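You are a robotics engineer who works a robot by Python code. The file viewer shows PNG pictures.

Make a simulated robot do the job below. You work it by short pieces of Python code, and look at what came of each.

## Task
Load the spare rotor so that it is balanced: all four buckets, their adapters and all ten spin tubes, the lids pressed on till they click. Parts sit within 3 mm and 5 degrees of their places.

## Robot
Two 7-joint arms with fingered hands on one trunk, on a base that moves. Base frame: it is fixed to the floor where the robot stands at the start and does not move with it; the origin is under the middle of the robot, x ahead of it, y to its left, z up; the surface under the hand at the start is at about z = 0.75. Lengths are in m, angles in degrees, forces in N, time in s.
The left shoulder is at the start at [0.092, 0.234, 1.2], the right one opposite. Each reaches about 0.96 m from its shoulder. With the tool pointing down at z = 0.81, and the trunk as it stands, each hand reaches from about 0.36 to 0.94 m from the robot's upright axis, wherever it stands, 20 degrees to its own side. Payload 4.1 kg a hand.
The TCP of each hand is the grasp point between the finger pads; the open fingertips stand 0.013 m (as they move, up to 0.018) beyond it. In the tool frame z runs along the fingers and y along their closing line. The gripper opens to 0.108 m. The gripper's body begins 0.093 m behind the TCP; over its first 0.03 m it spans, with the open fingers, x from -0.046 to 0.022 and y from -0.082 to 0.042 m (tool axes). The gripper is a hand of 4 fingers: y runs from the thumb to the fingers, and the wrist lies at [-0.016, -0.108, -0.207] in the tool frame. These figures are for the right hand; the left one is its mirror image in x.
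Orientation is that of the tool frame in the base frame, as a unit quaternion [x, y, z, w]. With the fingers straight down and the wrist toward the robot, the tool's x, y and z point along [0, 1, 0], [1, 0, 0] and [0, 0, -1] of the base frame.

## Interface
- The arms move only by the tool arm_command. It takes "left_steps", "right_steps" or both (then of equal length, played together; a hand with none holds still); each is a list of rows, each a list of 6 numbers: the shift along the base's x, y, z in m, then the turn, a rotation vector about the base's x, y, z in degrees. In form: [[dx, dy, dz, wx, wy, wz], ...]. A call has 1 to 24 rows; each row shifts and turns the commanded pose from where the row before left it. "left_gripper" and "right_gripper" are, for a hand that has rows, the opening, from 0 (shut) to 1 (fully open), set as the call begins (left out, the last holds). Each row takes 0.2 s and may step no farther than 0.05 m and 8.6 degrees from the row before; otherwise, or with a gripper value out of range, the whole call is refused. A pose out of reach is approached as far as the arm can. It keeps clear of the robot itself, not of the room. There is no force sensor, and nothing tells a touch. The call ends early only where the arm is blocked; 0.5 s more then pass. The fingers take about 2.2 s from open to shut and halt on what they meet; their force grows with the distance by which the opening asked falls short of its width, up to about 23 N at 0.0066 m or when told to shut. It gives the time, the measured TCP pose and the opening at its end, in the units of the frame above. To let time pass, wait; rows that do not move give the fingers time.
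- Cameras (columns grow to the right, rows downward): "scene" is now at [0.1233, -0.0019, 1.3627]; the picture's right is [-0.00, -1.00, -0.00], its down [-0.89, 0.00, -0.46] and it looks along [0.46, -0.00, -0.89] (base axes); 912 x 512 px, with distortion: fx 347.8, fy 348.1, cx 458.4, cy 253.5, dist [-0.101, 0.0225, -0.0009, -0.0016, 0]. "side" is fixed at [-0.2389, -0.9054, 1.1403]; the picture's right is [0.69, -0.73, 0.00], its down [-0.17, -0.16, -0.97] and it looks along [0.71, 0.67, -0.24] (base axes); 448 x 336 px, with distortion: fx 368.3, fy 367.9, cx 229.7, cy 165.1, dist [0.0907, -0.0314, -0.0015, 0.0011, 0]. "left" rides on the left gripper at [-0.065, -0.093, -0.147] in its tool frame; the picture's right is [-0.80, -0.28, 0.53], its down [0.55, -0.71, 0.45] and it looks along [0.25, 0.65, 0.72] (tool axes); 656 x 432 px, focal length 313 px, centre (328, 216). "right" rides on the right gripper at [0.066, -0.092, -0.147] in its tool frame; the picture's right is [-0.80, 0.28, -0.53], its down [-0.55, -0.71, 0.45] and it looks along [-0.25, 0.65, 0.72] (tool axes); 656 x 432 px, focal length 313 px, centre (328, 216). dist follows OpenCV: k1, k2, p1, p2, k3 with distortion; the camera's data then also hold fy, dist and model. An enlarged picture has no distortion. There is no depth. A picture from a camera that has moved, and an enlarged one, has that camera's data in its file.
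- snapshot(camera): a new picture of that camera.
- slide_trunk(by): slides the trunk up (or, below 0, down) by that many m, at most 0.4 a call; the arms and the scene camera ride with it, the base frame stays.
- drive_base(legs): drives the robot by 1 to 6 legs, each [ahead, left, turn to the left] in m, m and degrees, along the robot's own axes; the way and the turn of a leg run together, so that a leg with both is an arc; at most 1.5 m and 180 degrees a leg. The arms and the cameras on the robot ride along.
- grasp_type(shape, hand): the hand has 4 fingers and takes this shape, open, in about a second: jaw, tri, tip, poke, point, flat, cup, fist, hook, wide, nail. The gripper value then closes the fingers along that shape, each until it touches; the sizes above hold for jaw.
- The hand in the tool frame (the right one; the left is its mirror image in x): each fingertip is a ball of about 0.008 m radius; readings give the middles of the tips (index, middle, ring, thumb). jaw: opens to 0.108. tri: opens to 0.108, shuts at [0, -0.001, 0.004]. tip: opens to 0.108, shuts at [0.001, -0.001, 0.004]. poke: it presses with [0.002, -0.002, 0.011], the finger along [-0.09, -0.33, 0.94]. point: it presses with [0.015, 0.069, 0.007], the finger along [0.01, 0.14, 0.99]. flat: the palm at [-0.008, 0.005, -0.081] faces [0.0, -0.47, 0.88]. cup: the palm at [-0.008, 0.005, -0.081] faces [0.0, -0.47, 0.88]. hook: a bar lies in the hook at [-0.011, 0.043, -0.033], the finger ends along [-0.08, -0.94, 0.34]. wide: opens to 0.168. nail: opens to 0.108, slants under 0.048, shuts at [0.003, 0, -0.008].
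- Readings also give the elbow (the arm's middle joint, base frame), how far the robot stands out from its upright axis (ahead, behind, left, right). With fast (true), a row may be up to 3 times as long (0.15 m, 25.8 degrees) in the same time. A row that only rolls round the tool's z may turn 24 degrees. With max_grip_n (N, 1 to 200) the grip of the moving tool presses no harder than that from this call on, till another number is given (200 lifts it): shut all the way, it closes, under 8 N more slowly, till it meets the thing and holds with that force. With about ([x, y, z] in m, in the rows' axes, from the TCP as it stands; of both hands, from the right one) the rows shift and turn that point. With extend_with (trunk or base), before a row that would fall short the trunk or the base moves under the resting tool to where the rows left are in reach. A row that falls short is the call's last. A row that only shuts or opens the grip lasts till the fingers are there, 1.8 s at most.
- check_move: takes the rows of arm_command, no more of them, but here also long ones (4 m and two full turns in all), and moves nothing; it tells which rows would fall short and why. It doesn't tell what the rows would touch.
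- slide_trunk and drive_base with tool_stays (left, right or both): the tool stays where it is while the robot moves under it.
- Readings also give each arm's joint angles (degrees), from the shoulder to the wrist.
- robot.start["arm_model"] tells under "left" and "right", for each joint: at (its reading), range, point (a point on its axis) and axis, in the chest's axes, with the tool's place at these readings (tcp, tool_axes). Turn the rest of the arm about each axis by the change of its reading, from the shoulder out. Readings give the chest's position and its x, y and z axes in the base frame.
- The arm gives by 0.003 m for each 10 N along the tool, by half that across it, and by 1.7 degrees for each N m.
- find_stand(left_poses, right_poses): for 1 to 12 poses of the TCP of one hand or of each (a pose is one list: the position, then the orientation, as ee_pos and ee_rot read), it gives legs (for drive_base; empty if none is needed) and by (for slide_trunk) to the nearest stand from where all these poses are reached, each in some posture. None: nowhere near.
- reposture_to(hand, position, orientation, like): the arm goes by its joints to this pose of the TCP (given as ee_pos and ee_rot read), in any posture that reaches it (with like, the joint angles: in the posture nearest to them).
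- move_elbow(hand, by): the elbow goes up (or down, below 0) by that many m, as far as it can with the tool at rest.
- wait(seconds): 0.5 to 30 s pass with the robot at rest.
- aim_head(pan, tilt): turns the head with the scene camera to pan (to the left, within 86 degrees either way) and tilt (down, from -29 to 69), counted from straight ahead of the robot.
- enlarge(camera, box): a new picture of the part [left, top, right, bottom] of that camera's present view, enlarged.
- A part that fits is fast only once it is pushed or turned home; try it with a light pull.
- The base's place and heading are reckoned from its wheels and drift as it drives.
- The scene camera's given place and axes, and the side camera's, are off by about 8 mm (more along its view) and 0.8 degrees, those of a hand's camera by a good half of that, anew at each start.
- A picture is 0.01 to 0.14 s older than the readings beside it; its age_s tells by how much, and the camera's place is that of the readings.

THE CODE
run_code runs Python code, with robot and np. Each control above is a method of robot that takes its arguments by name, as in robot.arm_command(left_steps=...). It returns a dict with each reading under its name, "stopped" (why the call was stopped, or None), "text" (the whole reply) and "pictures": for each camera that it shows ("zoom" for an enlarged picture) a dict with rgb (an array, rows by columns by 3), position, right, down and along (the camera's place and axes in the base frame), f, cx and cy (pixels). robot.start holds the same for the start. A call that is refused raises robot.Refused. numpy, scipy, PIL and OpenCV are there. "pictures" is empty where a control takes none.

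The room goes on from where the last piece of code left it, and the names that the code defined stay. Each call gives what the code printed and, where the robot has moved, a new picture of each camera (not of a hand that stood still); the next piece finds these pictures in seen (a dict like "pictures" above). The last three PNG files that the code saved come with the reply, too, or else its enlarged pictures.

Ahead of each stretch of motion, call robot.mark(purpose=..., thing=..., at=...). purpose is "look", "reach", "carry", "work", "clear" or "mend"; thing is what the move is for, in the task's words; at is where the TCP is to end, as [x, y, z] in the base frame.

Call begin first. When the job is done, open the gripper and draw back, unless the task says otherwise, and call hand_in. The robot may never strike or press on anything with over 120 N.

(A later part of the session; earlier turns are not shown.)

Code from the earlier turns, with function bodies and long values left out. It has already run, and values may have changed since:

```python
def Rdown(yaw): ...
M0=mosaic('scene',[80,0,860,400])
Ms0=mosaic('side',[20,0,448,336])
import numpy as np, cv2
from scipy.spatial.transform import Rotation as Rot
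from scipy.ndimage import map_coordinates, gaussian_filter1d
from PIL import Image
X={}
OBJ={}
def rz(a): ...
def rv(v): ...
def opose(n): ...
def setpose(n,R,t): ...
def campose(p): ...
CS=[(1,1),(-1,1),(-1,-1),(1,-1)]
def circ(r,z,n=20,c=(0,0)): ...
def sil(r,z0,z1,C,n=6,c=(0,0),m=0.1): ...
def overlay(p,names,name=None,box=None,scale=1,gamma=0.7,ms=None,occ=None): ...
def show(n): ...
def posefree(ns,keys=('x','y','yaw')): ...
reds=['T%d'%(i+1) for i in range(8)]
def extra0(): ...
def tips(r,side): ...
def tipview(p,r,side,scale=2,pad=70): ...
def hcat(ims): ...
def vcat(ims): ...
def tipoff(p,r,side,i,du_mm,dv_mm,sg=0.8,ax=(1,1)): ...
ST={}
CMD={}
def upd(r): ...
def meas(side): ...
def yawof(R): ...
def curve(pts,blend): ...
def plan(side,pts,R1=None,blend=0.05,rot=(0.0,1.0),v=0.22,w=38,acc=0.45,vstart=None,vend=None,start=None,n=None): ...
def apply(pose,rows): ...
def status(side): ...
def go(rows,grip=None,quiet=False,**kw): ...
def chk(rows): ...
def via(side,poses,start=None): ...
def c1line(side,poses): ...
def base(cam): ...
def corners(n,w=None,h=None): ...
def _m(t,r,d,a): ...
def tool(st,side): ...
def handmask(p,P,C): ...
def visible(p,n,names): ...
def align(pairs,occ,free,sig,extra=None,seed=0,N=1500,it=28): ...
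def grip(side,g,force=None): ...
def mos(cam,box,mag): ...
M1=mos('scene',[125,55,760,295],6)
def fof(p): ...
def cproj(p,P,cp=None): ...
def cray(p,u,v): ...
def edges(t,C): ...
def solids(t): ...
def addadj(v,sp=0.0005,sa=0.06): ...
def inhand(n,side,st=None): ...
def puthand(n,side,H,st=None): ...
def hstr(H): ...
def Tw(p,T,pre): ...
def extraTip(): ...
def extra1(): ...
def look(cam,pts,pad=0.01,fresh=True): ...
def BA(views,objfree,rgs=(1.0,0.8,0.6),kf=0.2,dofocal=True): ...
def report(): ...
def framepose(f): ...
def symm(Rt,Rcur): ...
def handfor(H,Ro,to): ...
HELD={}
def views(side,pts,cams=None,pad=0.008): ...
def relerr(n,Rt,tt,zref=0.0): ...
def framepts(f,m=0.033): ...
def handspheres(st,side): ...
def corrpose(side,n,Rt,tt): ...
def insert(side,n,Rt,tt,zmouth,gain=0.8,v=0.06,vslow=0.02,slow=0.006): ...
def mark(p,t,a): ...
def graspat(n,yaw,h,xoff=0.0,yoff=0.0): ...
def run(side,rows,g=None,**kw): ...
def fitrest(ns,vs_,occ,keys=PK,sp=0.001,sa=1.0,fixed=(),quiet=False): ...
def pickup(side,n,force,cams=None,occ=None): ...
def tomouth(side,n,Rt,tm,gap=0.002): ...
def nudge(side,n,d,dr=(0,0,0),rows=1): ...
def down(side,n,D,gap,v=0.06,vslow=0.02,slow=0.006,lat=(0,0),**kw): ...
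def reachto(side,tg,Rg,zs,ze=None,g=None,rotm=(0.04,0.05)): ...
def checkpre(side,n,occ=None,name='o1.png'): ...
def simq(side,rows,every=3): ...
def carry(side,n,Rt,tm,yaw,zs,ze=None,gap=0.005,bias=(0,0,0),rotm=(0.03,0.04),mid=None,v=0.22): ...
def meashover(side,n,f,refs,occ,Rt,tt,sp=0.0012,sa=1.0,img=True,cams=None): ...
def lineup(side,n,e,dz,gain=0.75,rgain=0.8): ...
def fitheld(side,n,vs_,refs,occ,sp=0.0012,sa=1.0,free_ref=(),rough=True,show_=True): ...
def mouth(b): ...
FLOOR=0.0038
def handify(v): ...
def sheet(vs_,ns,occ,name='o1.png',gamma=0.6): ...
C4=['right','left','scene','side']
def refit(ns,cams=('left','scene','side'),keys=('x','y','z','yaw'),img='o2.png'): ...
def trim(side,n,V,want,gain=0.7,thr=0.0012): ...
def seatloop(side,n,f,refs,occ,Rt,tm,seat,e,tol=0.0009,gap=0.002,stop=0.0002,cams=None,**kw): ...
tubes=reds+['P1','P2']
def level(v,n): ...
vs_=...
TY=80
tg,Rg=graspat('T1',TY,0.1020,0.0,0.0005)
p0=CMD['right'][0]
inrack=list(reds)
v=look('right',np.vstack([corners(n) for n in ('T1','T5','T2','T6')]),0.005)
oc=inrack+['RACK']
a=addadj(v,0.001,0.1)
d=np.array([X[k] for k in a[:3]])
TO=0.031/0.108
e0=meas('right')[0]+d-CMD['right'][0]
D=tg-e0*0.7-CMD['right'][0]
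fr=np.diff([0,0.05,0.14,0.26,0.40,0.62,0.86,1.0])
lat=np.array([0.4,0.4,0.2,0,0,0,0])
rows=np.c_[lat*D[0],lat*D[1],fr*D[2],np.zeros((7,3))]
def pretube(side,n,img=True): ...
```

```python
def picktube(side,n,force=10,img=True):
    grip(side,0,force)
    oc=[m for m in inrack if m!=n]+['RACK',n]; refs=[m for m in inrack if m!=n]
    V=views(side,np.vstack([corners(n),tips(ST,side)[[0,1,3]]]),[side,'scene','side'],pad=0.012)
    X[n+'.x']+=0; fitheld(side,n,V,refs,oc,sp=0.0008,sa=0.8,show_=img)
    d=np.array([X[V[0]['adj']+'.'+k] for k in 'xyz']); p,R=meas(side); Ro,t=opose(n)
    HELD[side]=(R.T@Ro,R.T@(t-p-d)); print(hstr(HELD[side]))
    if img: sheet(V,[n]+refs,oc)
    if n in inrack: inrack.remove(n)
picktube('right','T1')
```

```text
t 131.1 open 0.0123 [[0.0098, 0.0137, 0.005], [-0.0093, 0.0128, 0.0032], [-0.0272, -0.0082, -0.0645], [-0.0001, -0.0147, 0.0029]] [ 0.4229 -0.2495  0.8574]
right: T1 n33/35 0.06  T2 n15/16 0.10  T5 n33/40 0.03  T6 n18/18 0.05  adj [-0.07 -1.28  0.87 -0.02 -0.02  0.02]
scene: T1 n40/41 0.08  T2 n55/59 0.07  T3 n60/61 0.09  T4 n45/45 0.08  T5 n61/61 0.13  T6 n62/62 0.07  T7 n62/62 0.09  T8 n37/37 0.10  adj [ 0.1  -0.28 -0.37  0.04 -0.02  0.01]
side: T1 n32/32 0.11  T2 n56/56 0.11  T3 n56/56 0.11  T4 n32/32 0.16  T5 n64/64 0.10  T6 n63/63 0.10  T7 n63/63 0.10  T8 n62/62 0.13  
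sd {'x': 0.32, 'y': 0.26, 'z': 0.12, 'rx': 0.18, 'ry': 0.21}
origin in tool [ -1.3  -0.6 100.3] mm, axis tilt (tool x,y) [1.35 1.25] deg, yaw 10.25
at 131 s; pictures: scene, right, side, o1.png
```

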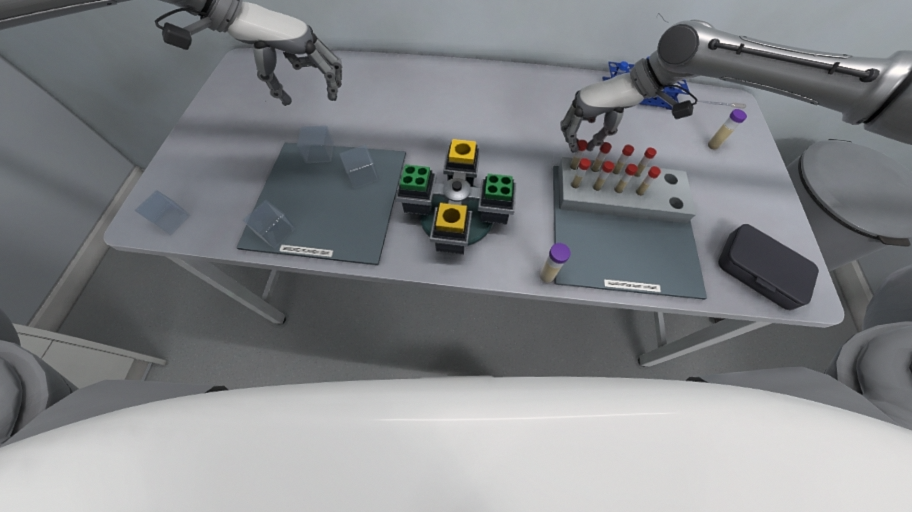

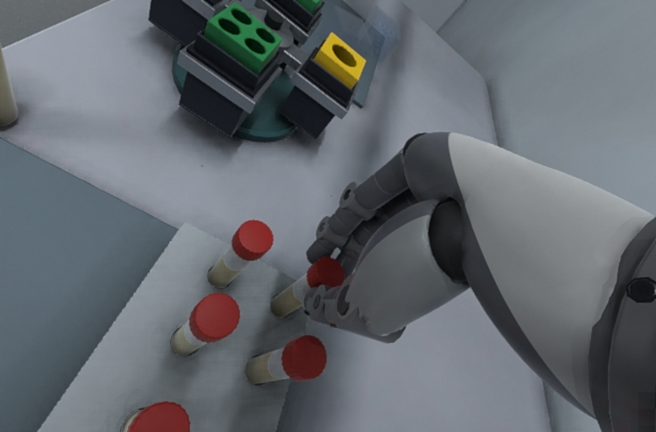

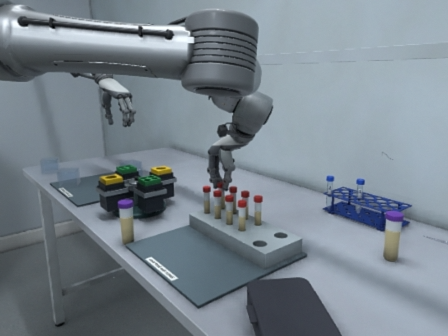

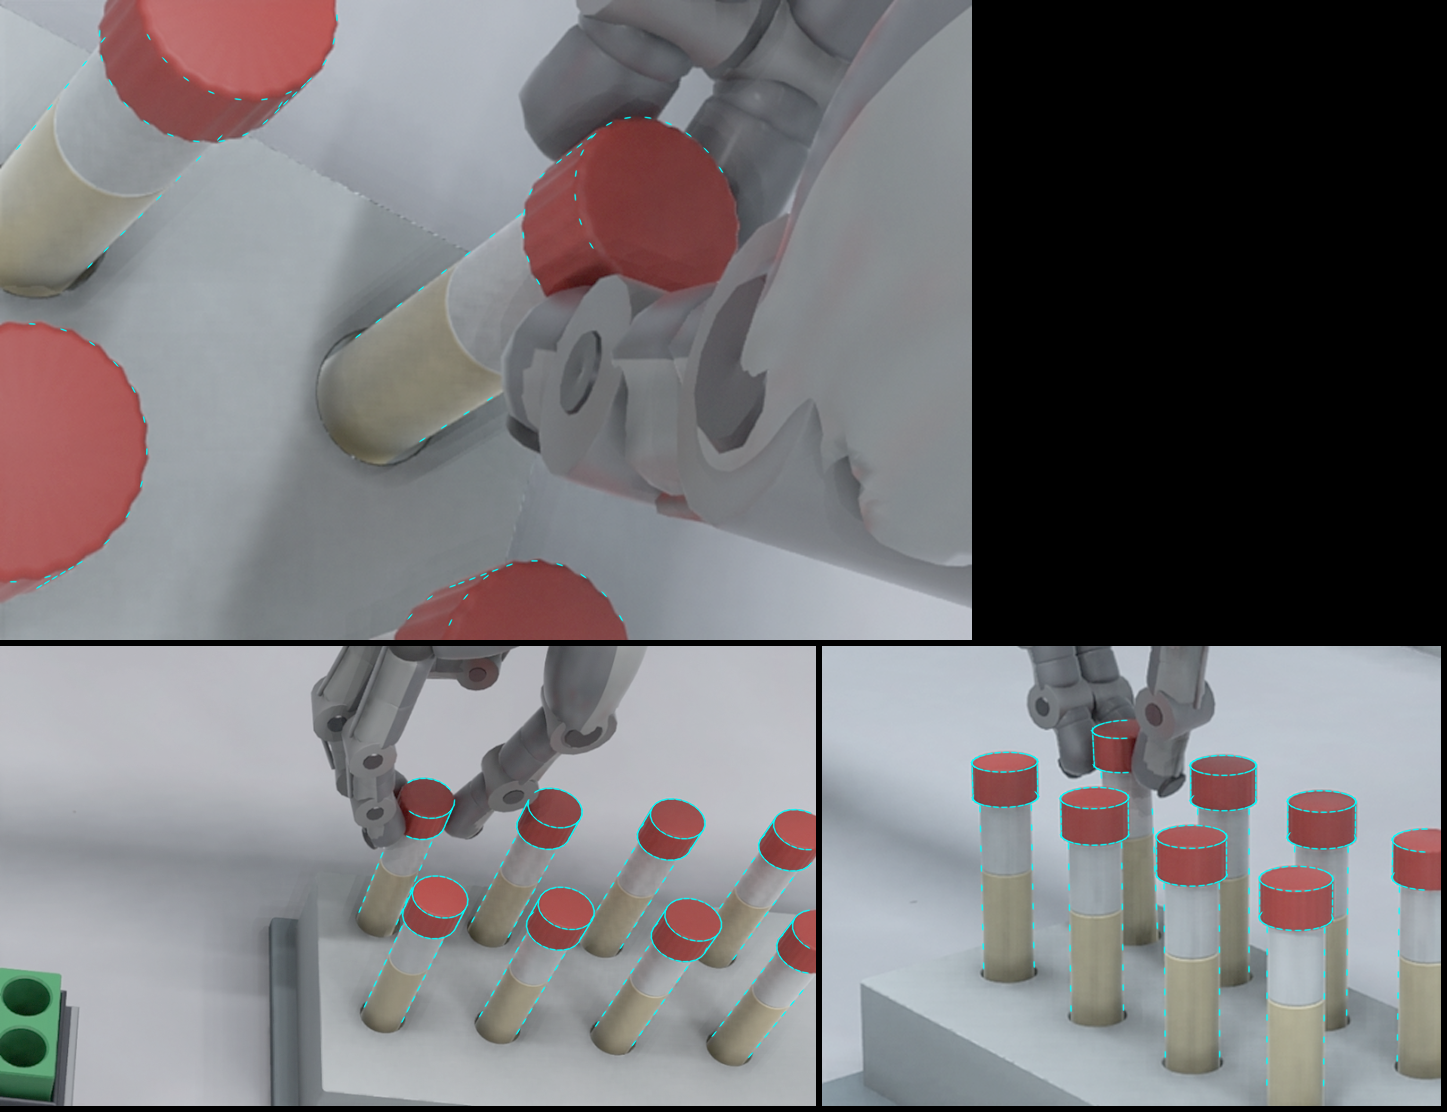

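```python
lib4=r'''
PIV={}
def opose(n):
    g=lambda k:X[n+'.'+k]; R=rv([g('rx'),g('ry'),0])@rz(g('yaw')); h=PIV.get(n,0.)
    return R, np.array([g('x'),g('y'),g('z')+X['table']+h])-R[:,2]*h
_setpose0=globals().get('_setpose0') or setpose
def setpose(n,R,t):
    h=PIV.get(n,0.); _setpose0(n,R,np.array(t)+R[:,2]*h-[0,0,h])
def setpiv(n,h):
    R,t=opose(n); PIV[n]=h; setpose(n,R,t)
_edges1=globals().get('_edges1') or edges
def edges(t,C):
    g=lambda k:X[t+':'+k]
    if t in('red','purple'):
        return circ(g('rc'),g('h'),24)+circ(g('rc'),g('h')-g('hc'),24)+sil(g('rc'),g('h')-g('hc'),g('h'),C,4,m=0.2)+sil(g('r'),0.005,g('h')-g('hc'),C,22,m=0.02)+circ(g('r'),g('lv'),20)
    return _edges1(t,C)
'''
open('lib4.py','w').write(lib4); exec(lib4); X['red:lv']=X['purple:lv']=0.069
def hole(ad,sx,sy):
    R,t=opose(ad); Rs=symm(R,rz(-8)); s=X['green:s'] if OBJ[ad]=='green' else 0
    return np.eye(3),t+Rs@np.array([sx*s,sy*s,X['ad:h']]),t+Rs@np.array([sx*s,sy*s,0])
def carrytube(side,n,tm,yaw,gap,zs,ze,up=0.05,bias=(0,0,0),mid=None):
    H=HELD[side]; R0=Rdown(yaw); ax=R0@H[0][:,2]; Rh=Rot.from_rotvec(np.cross(ax,[0,0,1.])*0.8).as_matrix()@R0; ph=tm+[0,0,gap]-Rh@H[1]+bias; p0=CMD[side][0]
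    pts=[[p0[0],p0[1],zs]]+([mid] if mid is not None else [])+[[ph[0],ph[1],ze],ph]
    rows=plan(side,pts,Rh,blend=[(zs-p0[2]-up,0.09)]+([0.12] if mid is not None else [])+[(0.07,(ze-ph[2])*0.8)],rot=('m',up,0.03),vend=(0.05,0.008),vstart=(0.08,0.025))
    run(side,rows); print(ST[side+'_fingertips']); puthand(n,side,H)
def meastube(side,n,ad,tm,occ,sp=0.0012,sa=2.0,img=True,show_=True,cams=None):
    setpiv(n,0.097); R,t=opose(ad); ap=np.array([(a*0.027,b*0.027,z) for a,b in CS for z in (0.075,0.085)])@R.T+t
    V=views(side,np.vstack([corners(n),ap]),cams or C4,pad=0.008)
    fitheld(side,n,V,[m for m in occ if m!=n],occ,sp=sp,sa=sa,show_=show_); setpiv(n,0.)
    R,t=opose(n); a=np.degrees(np.cross([0,0,1.],R[:,2])); d=t-tm
    if d[2]<0: d[:2]=(t+R[:,2]*(-d[2])/R[2,2]-tm)[:2]
    print('tip from hole mm',(d*1e3).round(2),'tilt',a.round(2),'|',hstr(inhand(n,side)))
    if img: sheet(V,occ,occ)
    return V,(d,a)
_,tm,seat=hole('G1',1,1)
mark('carry','red spin tube 1 into the left green adapter',seat+[0,0,0.102])
carrytube('right','T1',tm,TY,0.010,0.985,0.99)
occ=['ROT','B4','B3','B2','B1','G1','G2','Y1','Y2','T1']
V,e=meastube('right','T1','G1',tm,occ,sa=2.5)
```

```text
right t 135.1 pos [0.3533 0.0836 0.9744] yaw 79.7 err mm [ 1.7 -1.1  0.9] deg [-0.28  0.19 -0.32] open 0.0128 q [83.7, 41.3, -77.2, 115.2, 80.8, -47.4, 15.0] elbow [0.2578, -0.3619, 1.2061] chest [-0.1939, 0.0011, 1.1793]
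[[0.0103, 0.0142, 0.0031], [-0.01, 0.0116, 0.0037], [-0.0273, -0.0036, -0.0706], [-0.0001, -0.0147, 0.0029]]
right: T1 n65/66 0.10  ROT n37/38 0.25  B3 n84/84 0.15  G1 n76/77 0.06  adj [ 0.34 -0.79 -0.33 -0.09 -0.13  0.03]
left: T1 n49/51 0.10  ROT n137/139 0.24  B4 n85/85 0.14  B3 n80/81 0.09  B2 n75/79 0.15  B1 n101/103 0.20  G1 n69/69 0.09  G2 n69/69 0.11  Y1 n49/49 0.11  Y2 n59/59 0.14  adj [ 0.83  0.11 -0.23  0.02  0.1  -0.03]
scene: T1 n73/77 0.05  ROT n84/86 0.19  B4 n27/27 0.04  B3 n63/63 0.16  B1 n102/105 0.11  G1 n78/78 0.06  G2 n22/22 0.25  Y2 n55/60 0.06  adj [ 0.49  0.09 -0.43  0.03 -0.   -0.01]
side: T1 n72/72 0.13  ROT n13/13 0.32  B3 n45/46 0.12  B1 n28/28 0.36  G1 n81/83 0.23  G2 n33/33 0.08  Y1 n33/33 0.08  Y2 n40/40 0.17  
sd {'x': 0.1, 'y': 0.12, 'z': 0.1, 'rx': 0.12, 'ry': 0.1}
tip from hole mm [-0.37 -3.8  10.77] tilt [-1.47  1.25  0.  ] | origin in tool [ -0.   -3.1 100.3] mm, axis tilt (tool x,y) [0.24 2.37] deg, yaw 10.22
at 135 s; pictures: scene, right, side, o1.png
```

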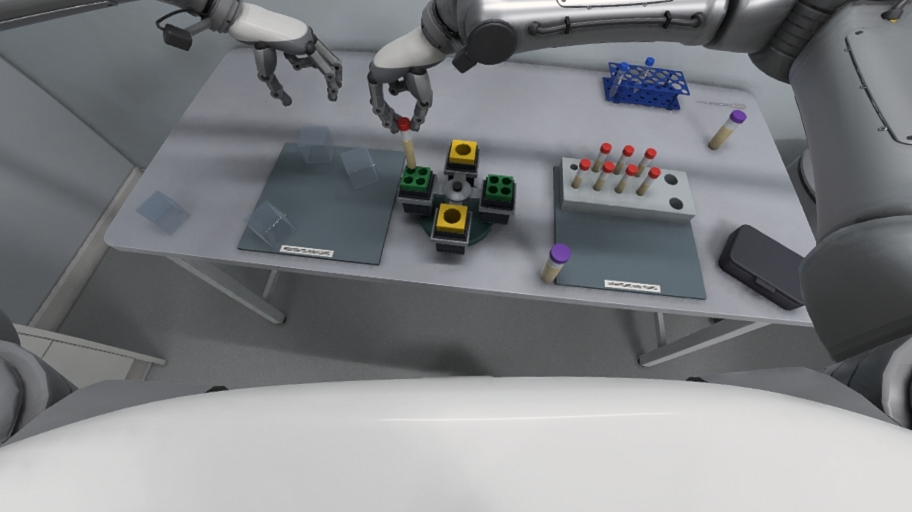

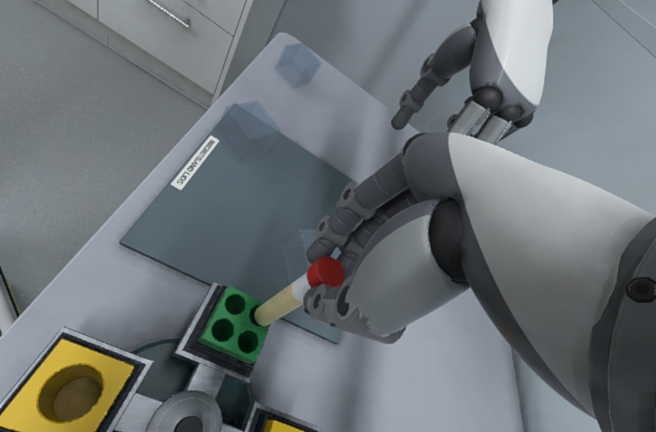

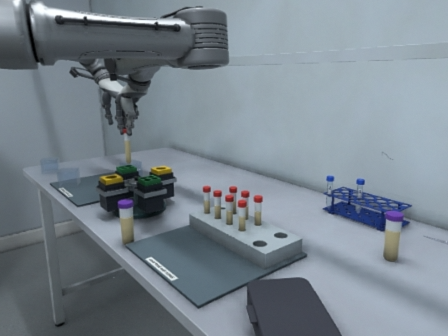

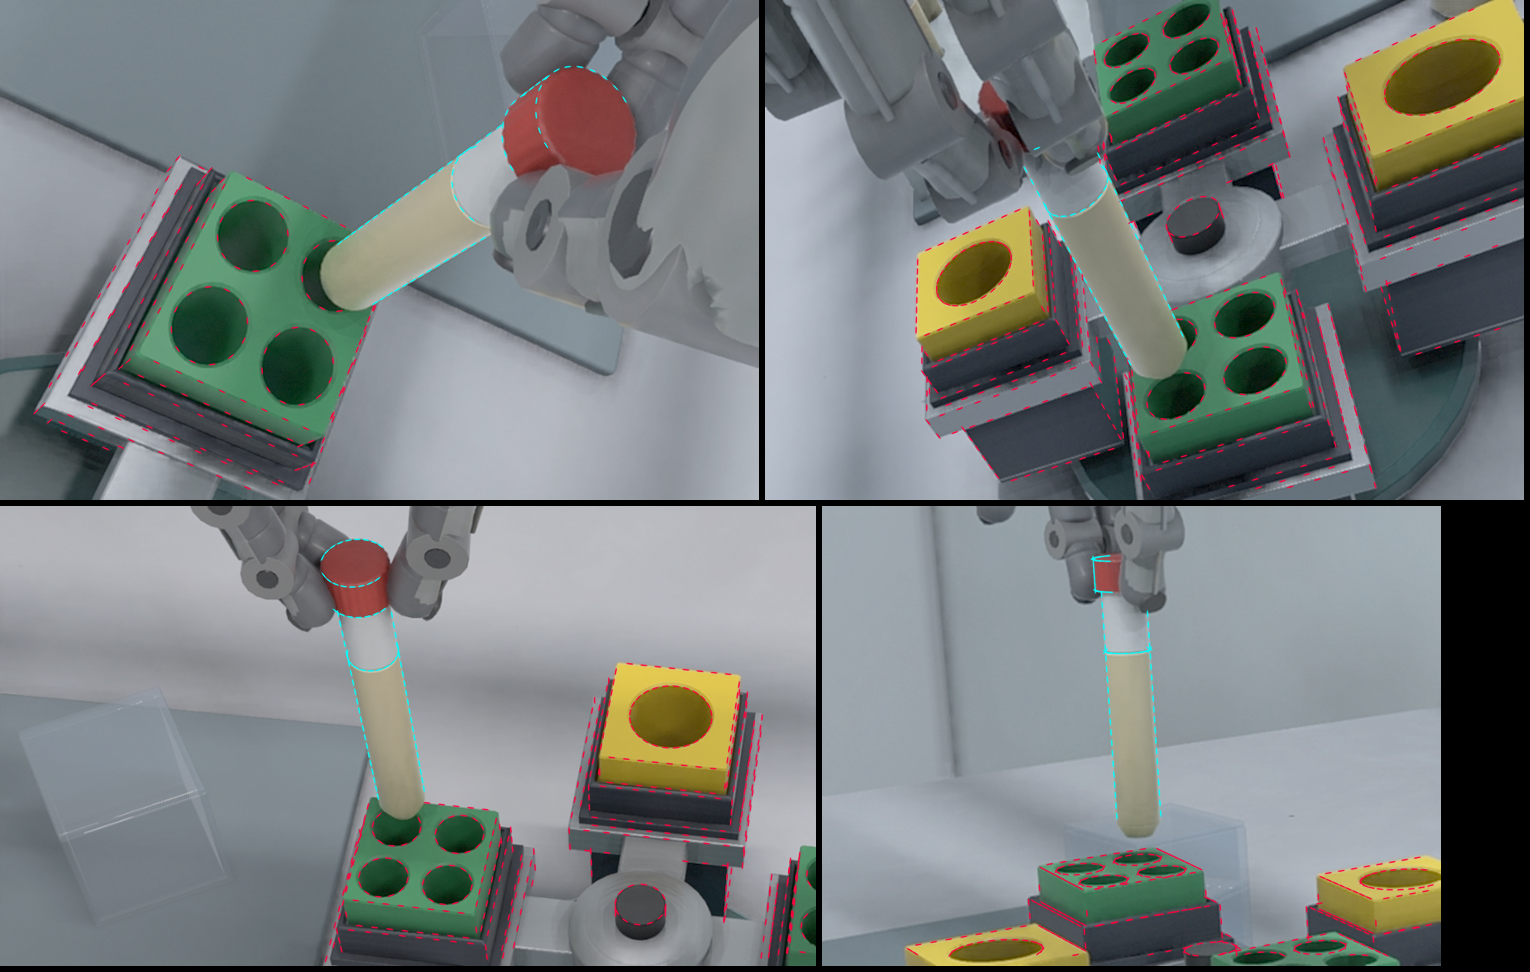

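```python
def puttube(side,n,e,tm,seat,stop,gain=0.9,clear=0.002):
    d,a=e; HELD[side]=inhand(n,side); R0,t0=opose(n); pm=meas(side)[0]; pc,Rc=CMD[side]
    dr=-a*0.9; D=rv(dr); lat=np.r_[-d[:2]*gain,0]; gap=d[2]; d1=max(gap-clear,0)
    p1=pc+lat+D@(pm-t0)-(pm-t0)-[0,0,d1]; R1=D@Rc; tot=t0[2]-seat[2]-stop
    n1=2 if (np.linalg.norm(p1-pc)<0.012) else 3
    r1=np.tile(np.r_[p1-pc,dr]/n1,(n1,1))
    r2=plan(side,[p1-[0,0,tot-d1]],R1,v=0.07,acc=0.15,vstart=(0.025,gap-d1+0.006),start=(p1,R1))
    go({side:np.vstack([r1,r2])}); print(ST[side+'_fingertips']); setpose(n,D@R0,t0+lat-[0,0,tot])
puttube('right','T1',e,tm,seat,0.003)
V,e=meastube('right','T1','G1',tm,occ,sp=0.001,sa=0.7); print('above seat',opose('T1')[1][2]-seat[2])
```

```text
right t 137.8 pos [0.3505 0.085  0.8817] yaw 79.7 err mm [ 0.5 -0.8  0.4] deg [ 0.12 -0.09 -0.35] open 0.0115 q [74.2, 38.1, -82.3, 113.2, 66.2, -41.7, 16.7] elbow [0.2516, -0.3641, 1.1351] chest [-0.1923, 0.0017, 1.1825]
[[0.0103, 0.0142, 0.0031], [-0.0086, 0.0114, 0.0049], [-0.0273, -0.0036, -0.0706], [-0.0001, -0.0147, 0.0029]]
right: T1 n20/22 0.08  ROT n27/32 0.12  B3 n83/83 0.09  G1 n58/60 0.13  adj [ 0.71  0.03  0.4   0.02 -0.05  0.03]
left: ROT n60/69 0.09  B3 n96/102 0.08  B2 n17/18 0.14  B1 n31/40 0.26  G1 n43/45 0.24  adj [ 0.81 -0.28  0.29  0.07  0.09 -0.  ]
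scene: T1 n27/27 0.03  ROT n133/133 0.22  B4 n52/53 0.07  B3 n102/108 0.21  B2 n22/22 0.16  B1 n104/105 0.13  G1 n53/61 0.23  G2 n26/26 0.24  Y1 n36/38 0.06  Y2 n53/60 0.05  adj [ 1.11  0.56 -1.   -0.02  0.01 -0.03]
side: T1 n20/20 0.52  ROT n99/101 0.29  B4 n82/83 0.25  B3 n59/59 0.21  B2 n84/88 0.29  B1 n32/33 0.31  G1 n70/73 0.50  G2 n83/83 0.22  Y1 n59/59 0.13  Y2 n40/40 0.28  
sd {'x': 0.18, 'y': 0.13, 'z': 0.22, 'rx': 0.67, 'ry': 0.72}
tip from hole mm [ -0.7    1.57 -81.56] tilt [-0.33  0.29  0.  ] | origin in tool [  0.5  -2.7 100. ] mm, axis tilt (tool x,y) [-0.1   3.01] deg, yaw 10.22
above seat 0.0029319004024791484
at 138 s; pictures: scene, right, side, o1.png
```

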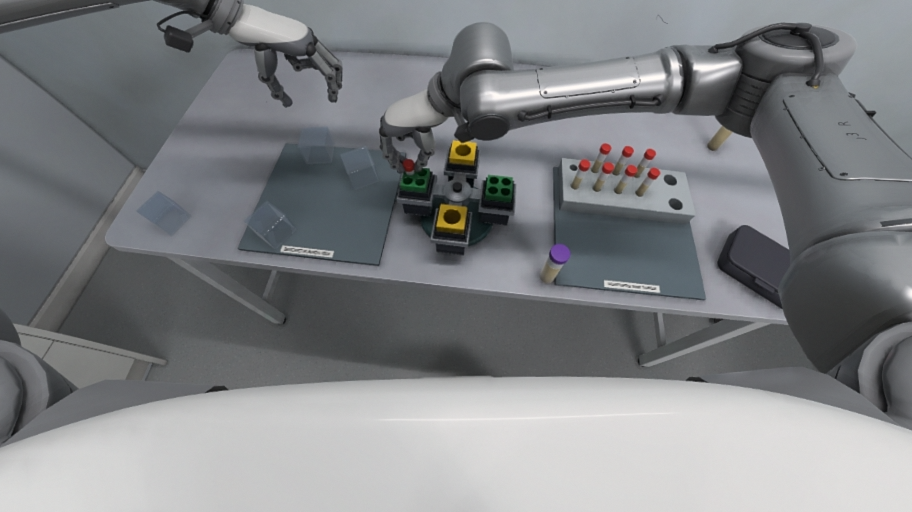

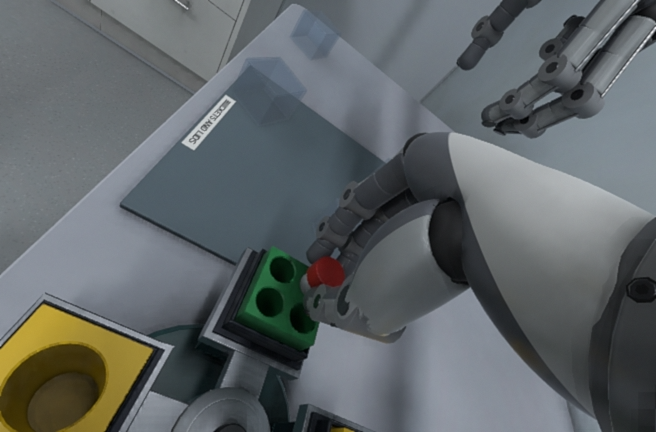

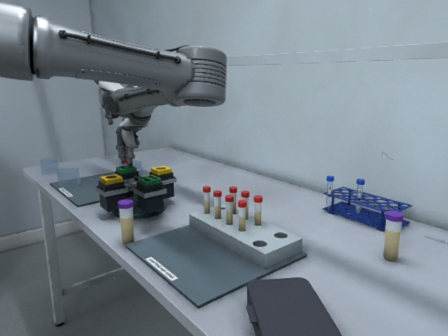

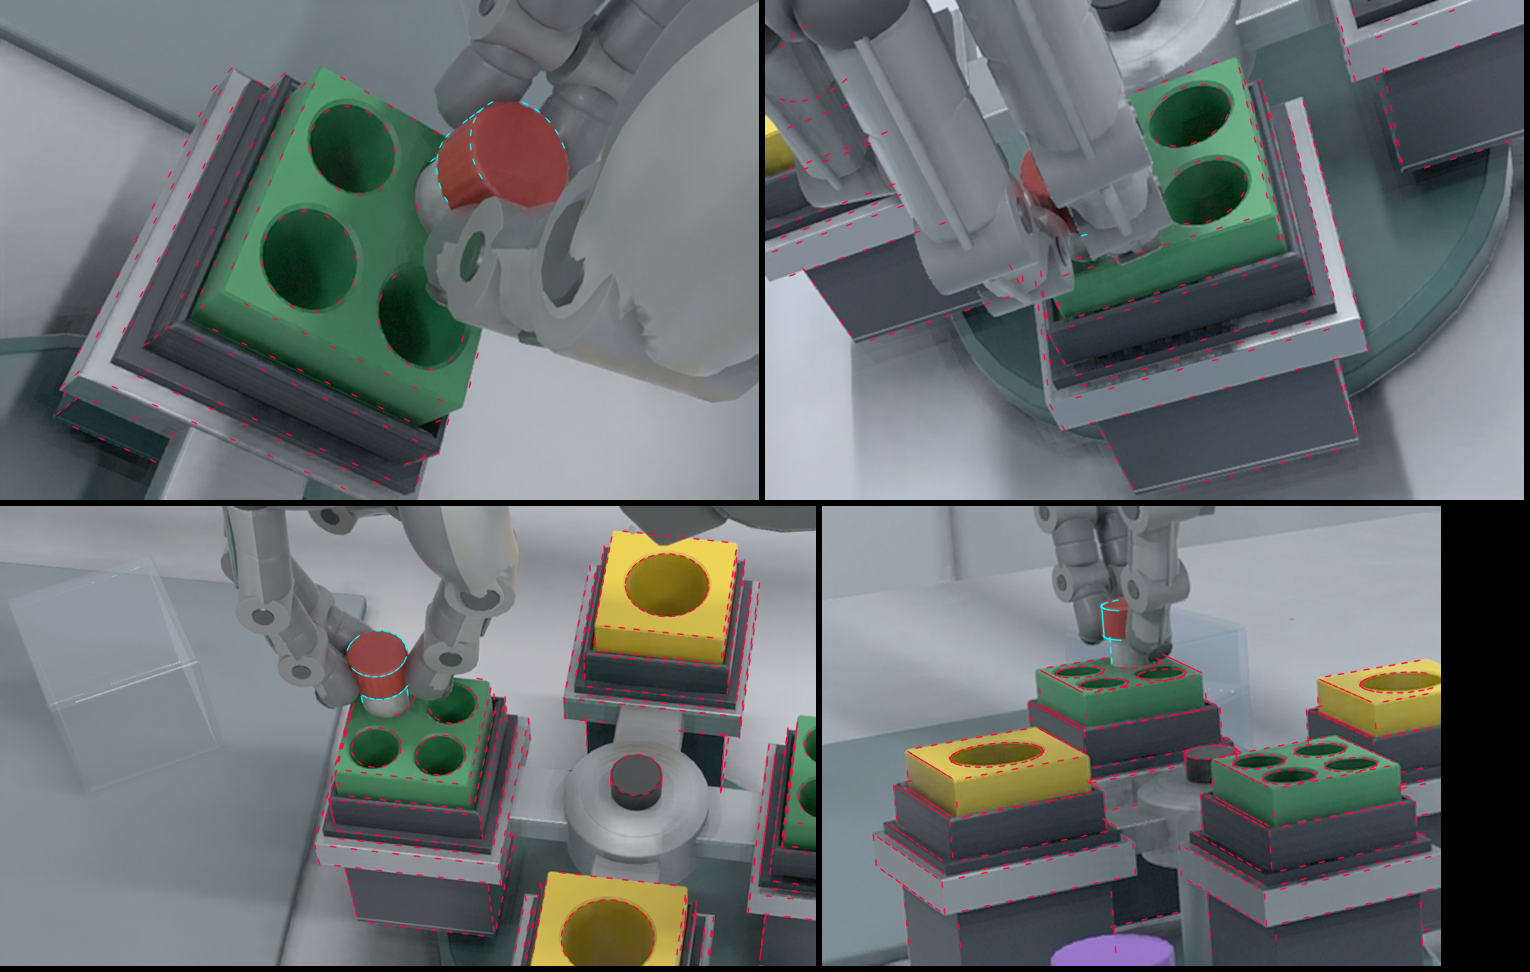

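```python
TO=0.030/0.108
placed={}
def settle(n,ad,sx,sy,img='o2.png',cams=('left','scene','side')):
    _,tm,seat=hole(ad,sx,sy); setpose(n,np.eye(3),seat+[0,0,0.0005]); placed[n]=(ad,sx,sy)
    R,t=opose(ad); ap=np.array([(a*0.035,b*0.035,z) for a,b in CS for z in (0.05,0.11)])@R.T+t
    W=[look(c,ap,0.004) for c in cams]
    for v in W:
        if v['cam']!='side': a=addadj(v,0.0008,0.1); align([(v,r) for r in occ if r!=n],occ,a[:3],[0.001]*3,N=600,it=18)
    align([(v,n) for v in W],occ,[n+'.'+k for k in 'xyz'],[0.0008,0.0008,0.003])
    bk={'G1':'B3','G2':'B4','Y1':'B2','Y2':'B1'}[ad]
    mates=[m for m in placed if placed[m][0]==ad]
    fitrest(mates+[ad,bk],W,occ,keys=('x','y','z','yaw'),fixed=[m for m in occ if m not in mates+[ad,bk]],quiet=True)
    print('settled: ',{m:((opose(m)[1]-hole(*placed[m])[2])*1e3).round(1).tolist() for m in mates},show(ad))
    if img: Image.fromarray(hcat([overlay(w,occ,scale=330/w['rgb'].shape[0]) for w in W])).save(img)
def nexttube(n,last,zs=0.925):
    mark('clear',last,CMD['right'][0]+[0,0,0.04])
    grip('right',TO)
    tg,Rg=graspat(n,TY,0.1020,0.0,0.0003); tg+=[0,0.001,-0.0002]
    mark('reach','red spin tube %d'%(9-len(inrack)),tg)
    p0=CMD['right'][0]; zs=max(zs,p0[2]+0.04)
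    rows=plan('right',[[p0[0],p0[1],zs],[tg[0],tg[1],0.915],tg],Rg,blend=[(zs-p0[2]-0.018,0.07),(0.07,0.033)],rot=('m',0.02,0.05),vend=(0.05,0.02),vstart=(0.08,0.01))
    run('right',rows)
nexttube('T5','red spin tube 1 in its hole')
settle('T1','G1',1,1)
V=pretube('right','T5')
```

```text
t 139.4 open 0.0299 [[0.0103, 0.0227, 0.0048], [-0.0087, 0.0233, 0.0038], [-0.0278, -0.0079, -0.0593], [-0.002, -0.0239, 0.0032]] [0.3506 0.0858 0.88  ]
right t 143.0 pos [ 0.3737 -0.2455  0.8603] yaw 79.8 err mm [ 0.4 -0.9  1. ] deg [ 0.11 -0.01 -0.21] open 0.0299 q [64.5, 73.9, -77.7, 113.4, 107.0, -40.9, -38.9] elbow [0.1139, -0.5533, 1.1942] chest [-0.1929, -0.0003, 1.1832]
settled:  {'T1': [-0.2, 0.1, 3.8]} G1 x=0.3381 y=0.0774 z=0.7787 rx=0.00 ry=0.00 yaw=-98.06
adj [0.17 0.28 0.16] true in-hand origin in tool [  0.5  -0.4 103. ] mm, axis tilt (tool x,y) [0.01 0.11] deg, yaw 10.36
at 143 s; pictures: scene, right, side, o2.png, o1.png
```

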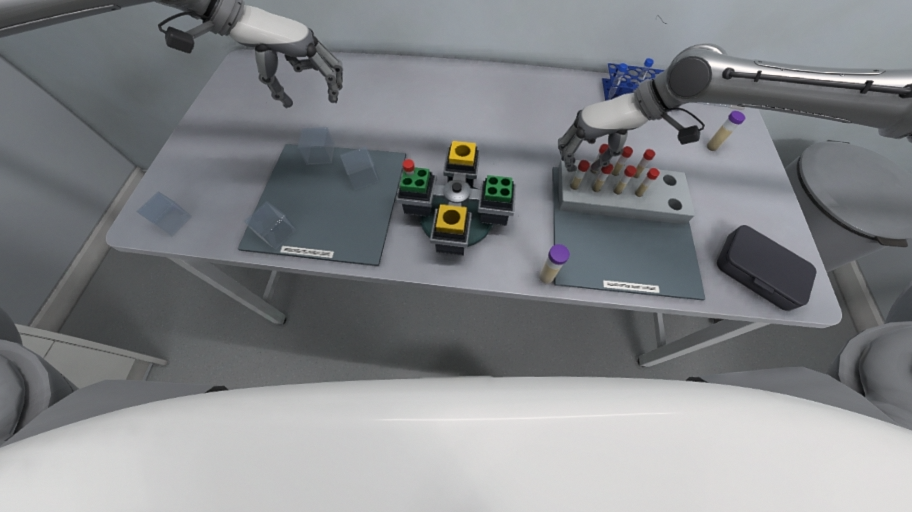

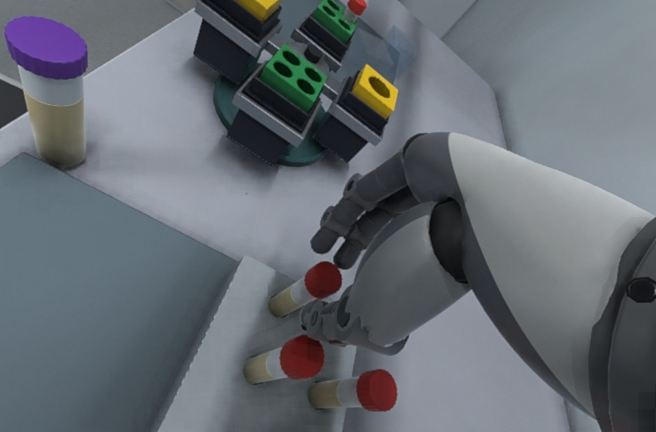

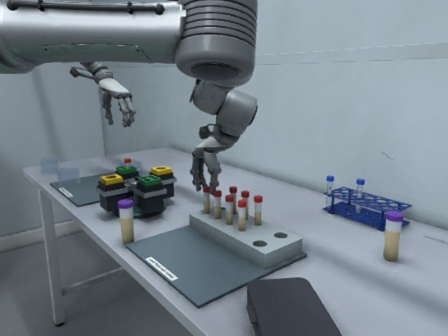

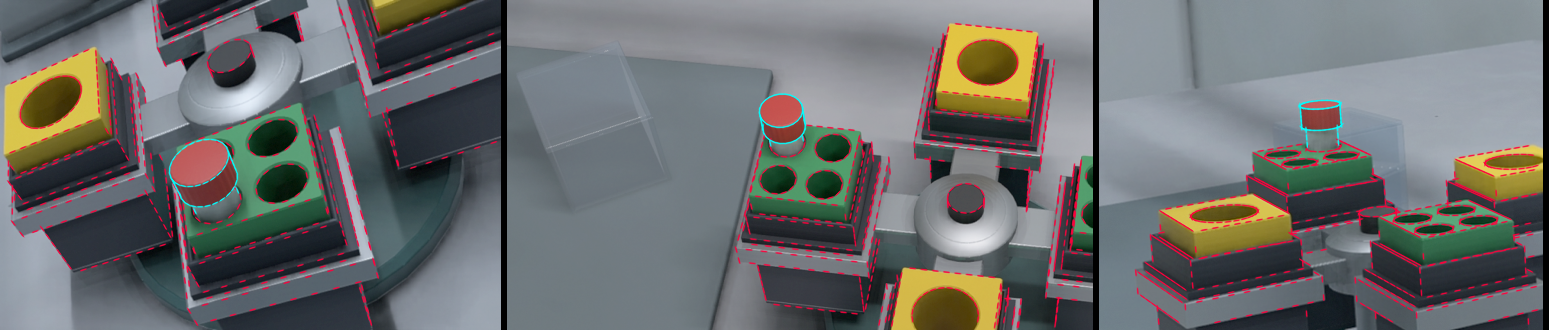

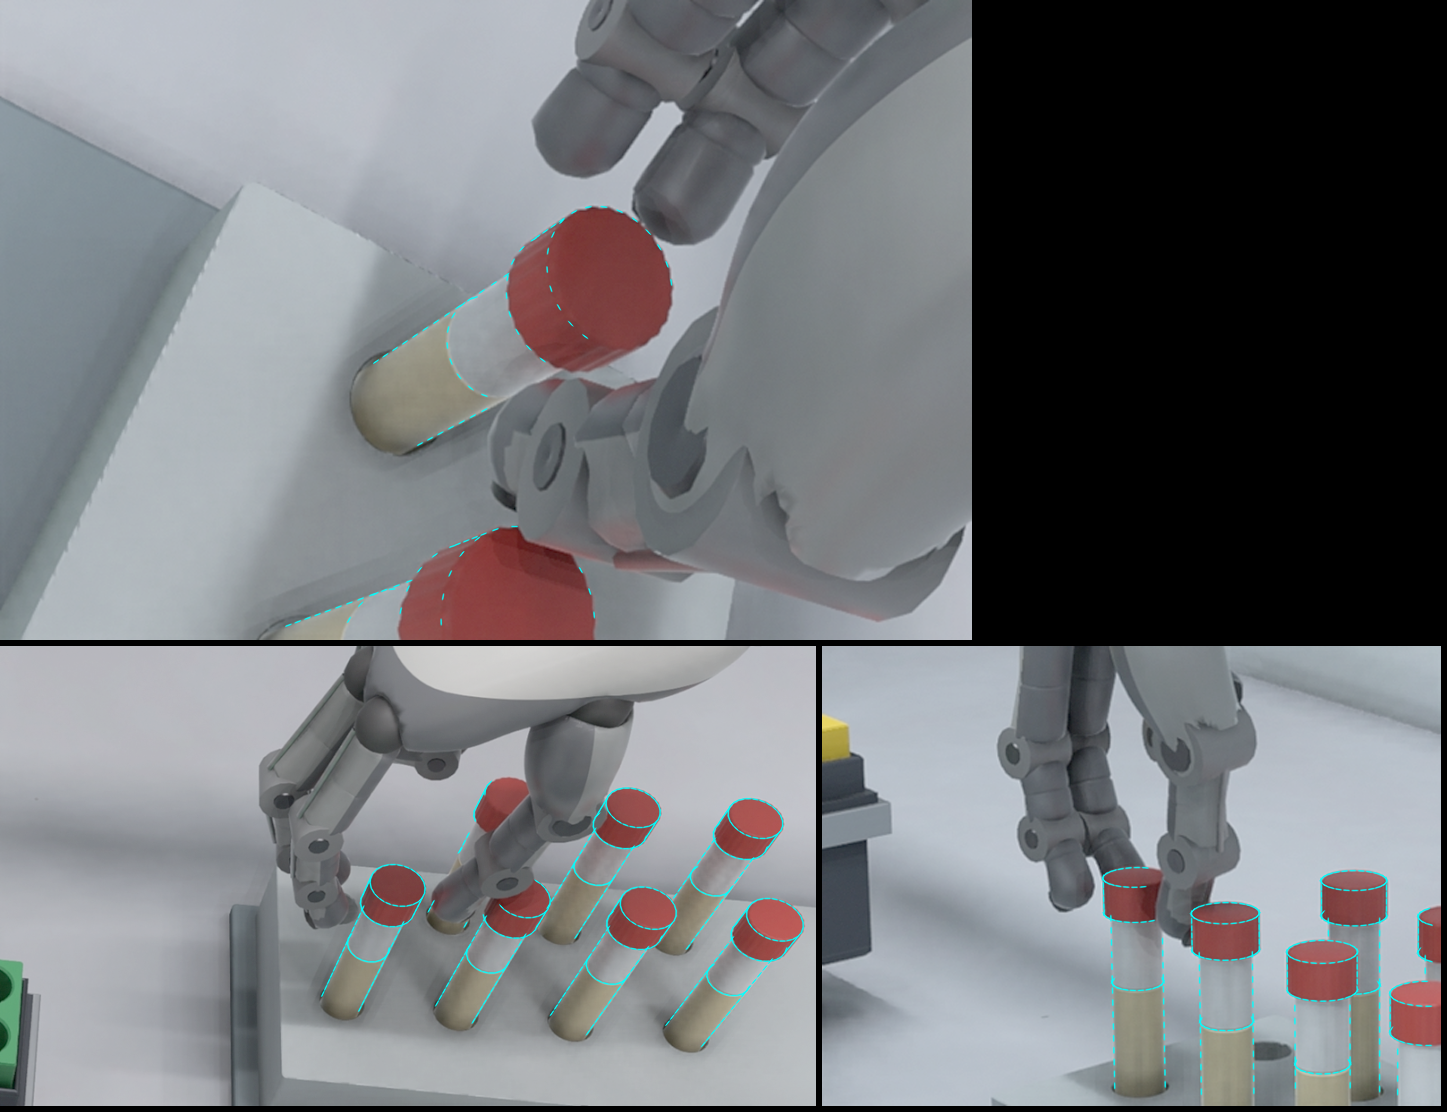

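```python
_hole0=hole
def hole(ad,sx,sy):
    R,tm,seat=_hole0(ad,sx,sy); return R,tm,seat+[0,0,0.0038]
def dotube(n,ad,sx,sy,yaw,gap,zs,ze,V):
    trim('right',n,V,[0,0.0003,0.102],thr=0.0016)
    picktube('right',n,img=False)
    _,tm,seat=hole(ad,sx,sy)
    mark('carry','red spin tube %d into the %s green adapter'%(8-len(inrack),'left' if ad=='G1' else 'right'),seat+[0,0,0.102])
    carrytube('right',n,tm,yaw,gap,zs,ze)
    occ.append(n)
    V,e=meastube('right',n,ad,tm,occ,sa=2.5); return tm,seat,e
tm,seat,e=dotube('T5','G1',-1,1,97,0.026,0.99,1.005,V)
```

```text
t 144.5 open 0.0128 [[0.0104, 0.0116, 0.0041], [-0.0089, 0.0118, 0.0038], [-0.027, -0.0075, -0.0644], [-0.0002, -0.0177, 0.0028]] [ 0.3735 -0.2454  0.8602]
origin in tool [ -0.5  -0.3 102.6] mm, axis tilt (tool x,y) [0.74 0.38] deg, yaw 10.36
right t 148.6 pos [0.3276 0.0914 0.9916] yaw 96.9 err mm [-1.6  1.4 -0.2] deg [-0.38 -0.06 -0.12] open 0.012 q [88.7, 40.2, -77.2, 112.9, 99.2, -48.0, -8.6] elbow [0.2636, -0.344, 1.2342] chest [-0.1926, 0.0021, 1.1808]
[[0.0089, 0.0111, 0.0057], [-0.0098, 0.0106, 0.003], [-0.0274, -0.0037, -0.0716], [-0.0002, -0.0177, 0.0028]]
right: T5 n58/59 0.10  ROT n42/45 0.25  B3 n91/94 0.10  G1 n67/68 0.05  T1 n33/33 0.15  adj [ 1.45 -0.94 -0.19 -0.08 -0.08 -0.03]
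left: T5 n50/51 0.14  ROT n152/158 0.35  B4 n80/81 0.25  B3 n88/89 0.22  B2 n115/117 0.17  B1 n104/105 0.24  G1 n60/60 0.16  G2 n29/32 0.45  Y1 n60/60 0.11  Y2 n59/59 0.18  T1 n47/47 0.17  adj [ 0.25  2.2  -0.79 -0.    0.08 -0.01]
scene: T5 n71/73 0.04  ROT n84/87 0.21  B4 n21/21 0.05  B3 n65/65 0.15  B1 n103/105 0.11  G1 n70/74 0.05  G2 n3/3 0.30  Y2 n54/60 0.05  T1 n18/19 0.11  adj [ 0.46  0.17 -0.49  0.02 -0.01 -0.01]
side: T5 n79/79 0.16  B3 n39/39 0.11  B1 n20/21 0.31  G1 n74/76 0.18  Y1 n4/4 0.11  Y2 n36/36 0.13  T1 n51/51 0.15  
sd {'x': 0.1, 'y': 0.12, 'z': 0.09, 'rx': 0.13, 'ry': 0.1}
tip from hole mm [ 3.33 -3.82 26.08] tilt [-2.19 -1.92  0.  ] | origin in tool [ -4.7  -5.4 102.3] mm, axis tilt (tool x,y) [2.22 2.32] deg, yaw 10.39
at 149 s; pictures: scene, right, side, o1.png
```

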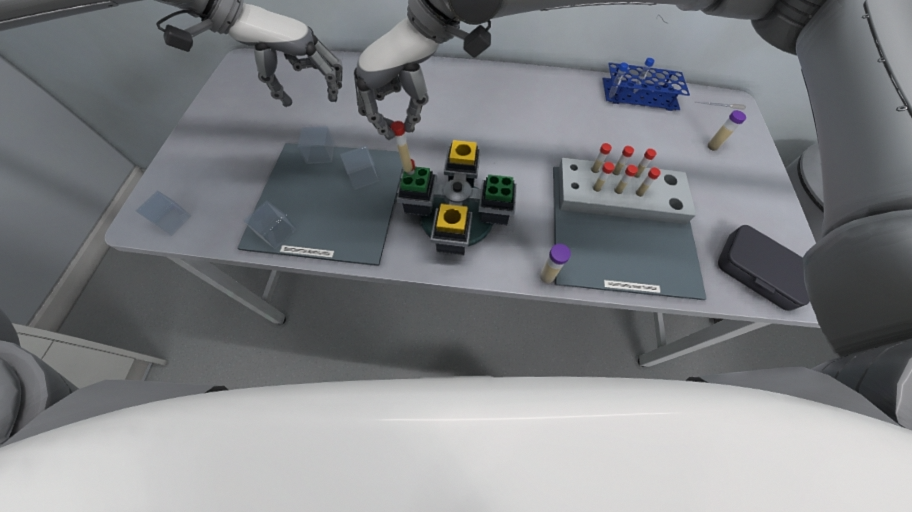

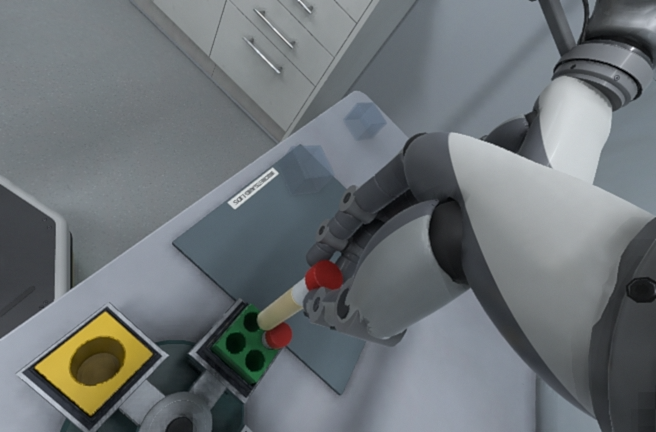

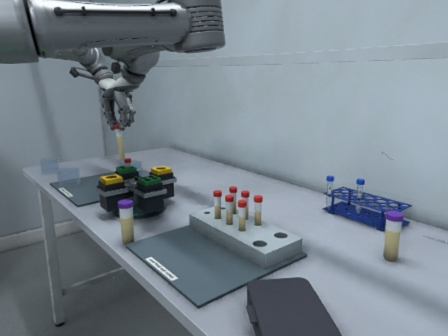

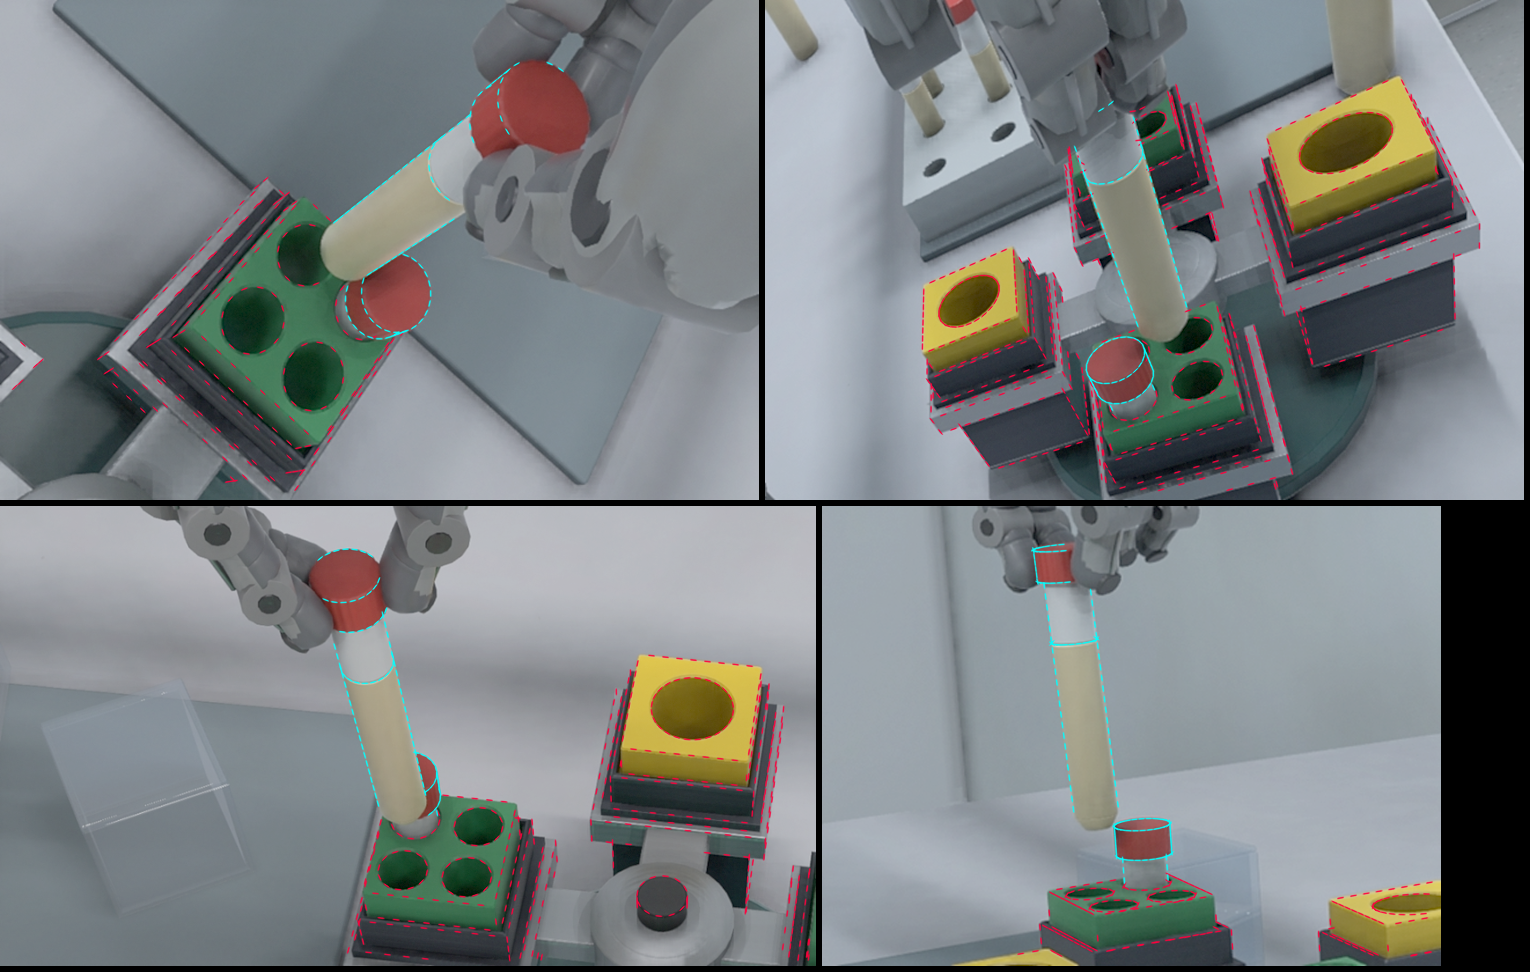

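```python
def tubemouth(side,n,e,gap=0.004,gain=0.92):
    d,a=e; HELD[side]=inhand(n,side); R0,t0=opose(n); pm=meas(side)[0]; pc,Rc=CMD[side]
    dr=-a*0.95; D=rv(dr); lat=np.r_[-d[:2]*gain,0]; dz=d[2]-gap; sh=lat+D@(pm-t0)-(pm-t0)
    fl=np.array([0.55,0.35,0.1,0]); fz=np.array([0.12,0.3,0.38,0.2])
    if dz<0.012: fl=np.array([0.6,0.4]); fz=np.array([0.5,0.5])
    rows=np.c_[fl[:,None]*sh+fz[:,None]*[0,0,-dz],fl[:,None]*dr]
    go({side:rows},quiet=True); setpose(n,D@R0,t0+lat-[0,0,dz])
def finishtube(n,ad,tm,seat,e,stop,side='right',cams=None):
    if np.hypot(*e[0][:2])>0.002 or np.hypot(*e[1][:2])>1.5 or e[0][2]>0.015:
        tubemouth(side,n,e); V,e=meastube(side,n,ad,tm,occ,sp=0.001,sa=0.7,img=False,show_=False,cams=cams)
        if np.hypot(*e[0][:2])>0.003: sheet(V,occ,occ); print('NOT lined up'); return False
    puttube(side,n,e,tm,seat,stop,gain=0.75)
    V,e=meastube(side,n,ad,tm,occ,sp=0.001,sa=0.6,show_=False,cams=cams); h=opose(n)[1][2]-seat[2]; print('above seat mm',round(h*1e3,1))
    return h<stop+0.004
ok=finishtube('T5','G1',tm,seat,e,0.0015)
```

```text
tip from hole mm [ 0.49 -0.87  4.36] tilt [ 0.04 -0.3   0.  ] | origin in tool [ -3.8  -4.2 102.5] mm, axis tilt (tool x,y) [2.47 2.2 ] deg, yaw 10.30
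right t 152.6 pos [0.3295 0.0906 0.8865] yaw 96.8 err mm [-0.   0.1  0.2] deg [-0.02 -0.06 -0.12] open 0.0116 q [78.8, 36.6, -82.7, 109.0, 92.0, -40.8, -12.8] elbow [0.2634, -0.3393, 1.1654] chest [-0.1916, 0.0011, 1.1857]
[[0.0089, 0.0111, 0.0057], [-0.0098, 0.0106, 0.003], [-0.0274, -0.0037, -0.0716], [-0.0002, -0.0177, 0.0028]]
tip from hole mm [  0.49   0.7  -78.69] tilt [-0.15  0.25  0.  ] | origin in tool [ -3.5  -4.4 101.9] mm, axis tilt (tool x,y) [2.11 2.67] deg, yaw 10.39
above seat mm 2.0
at 153 s; pictures: scene, right, side, o1.png
```

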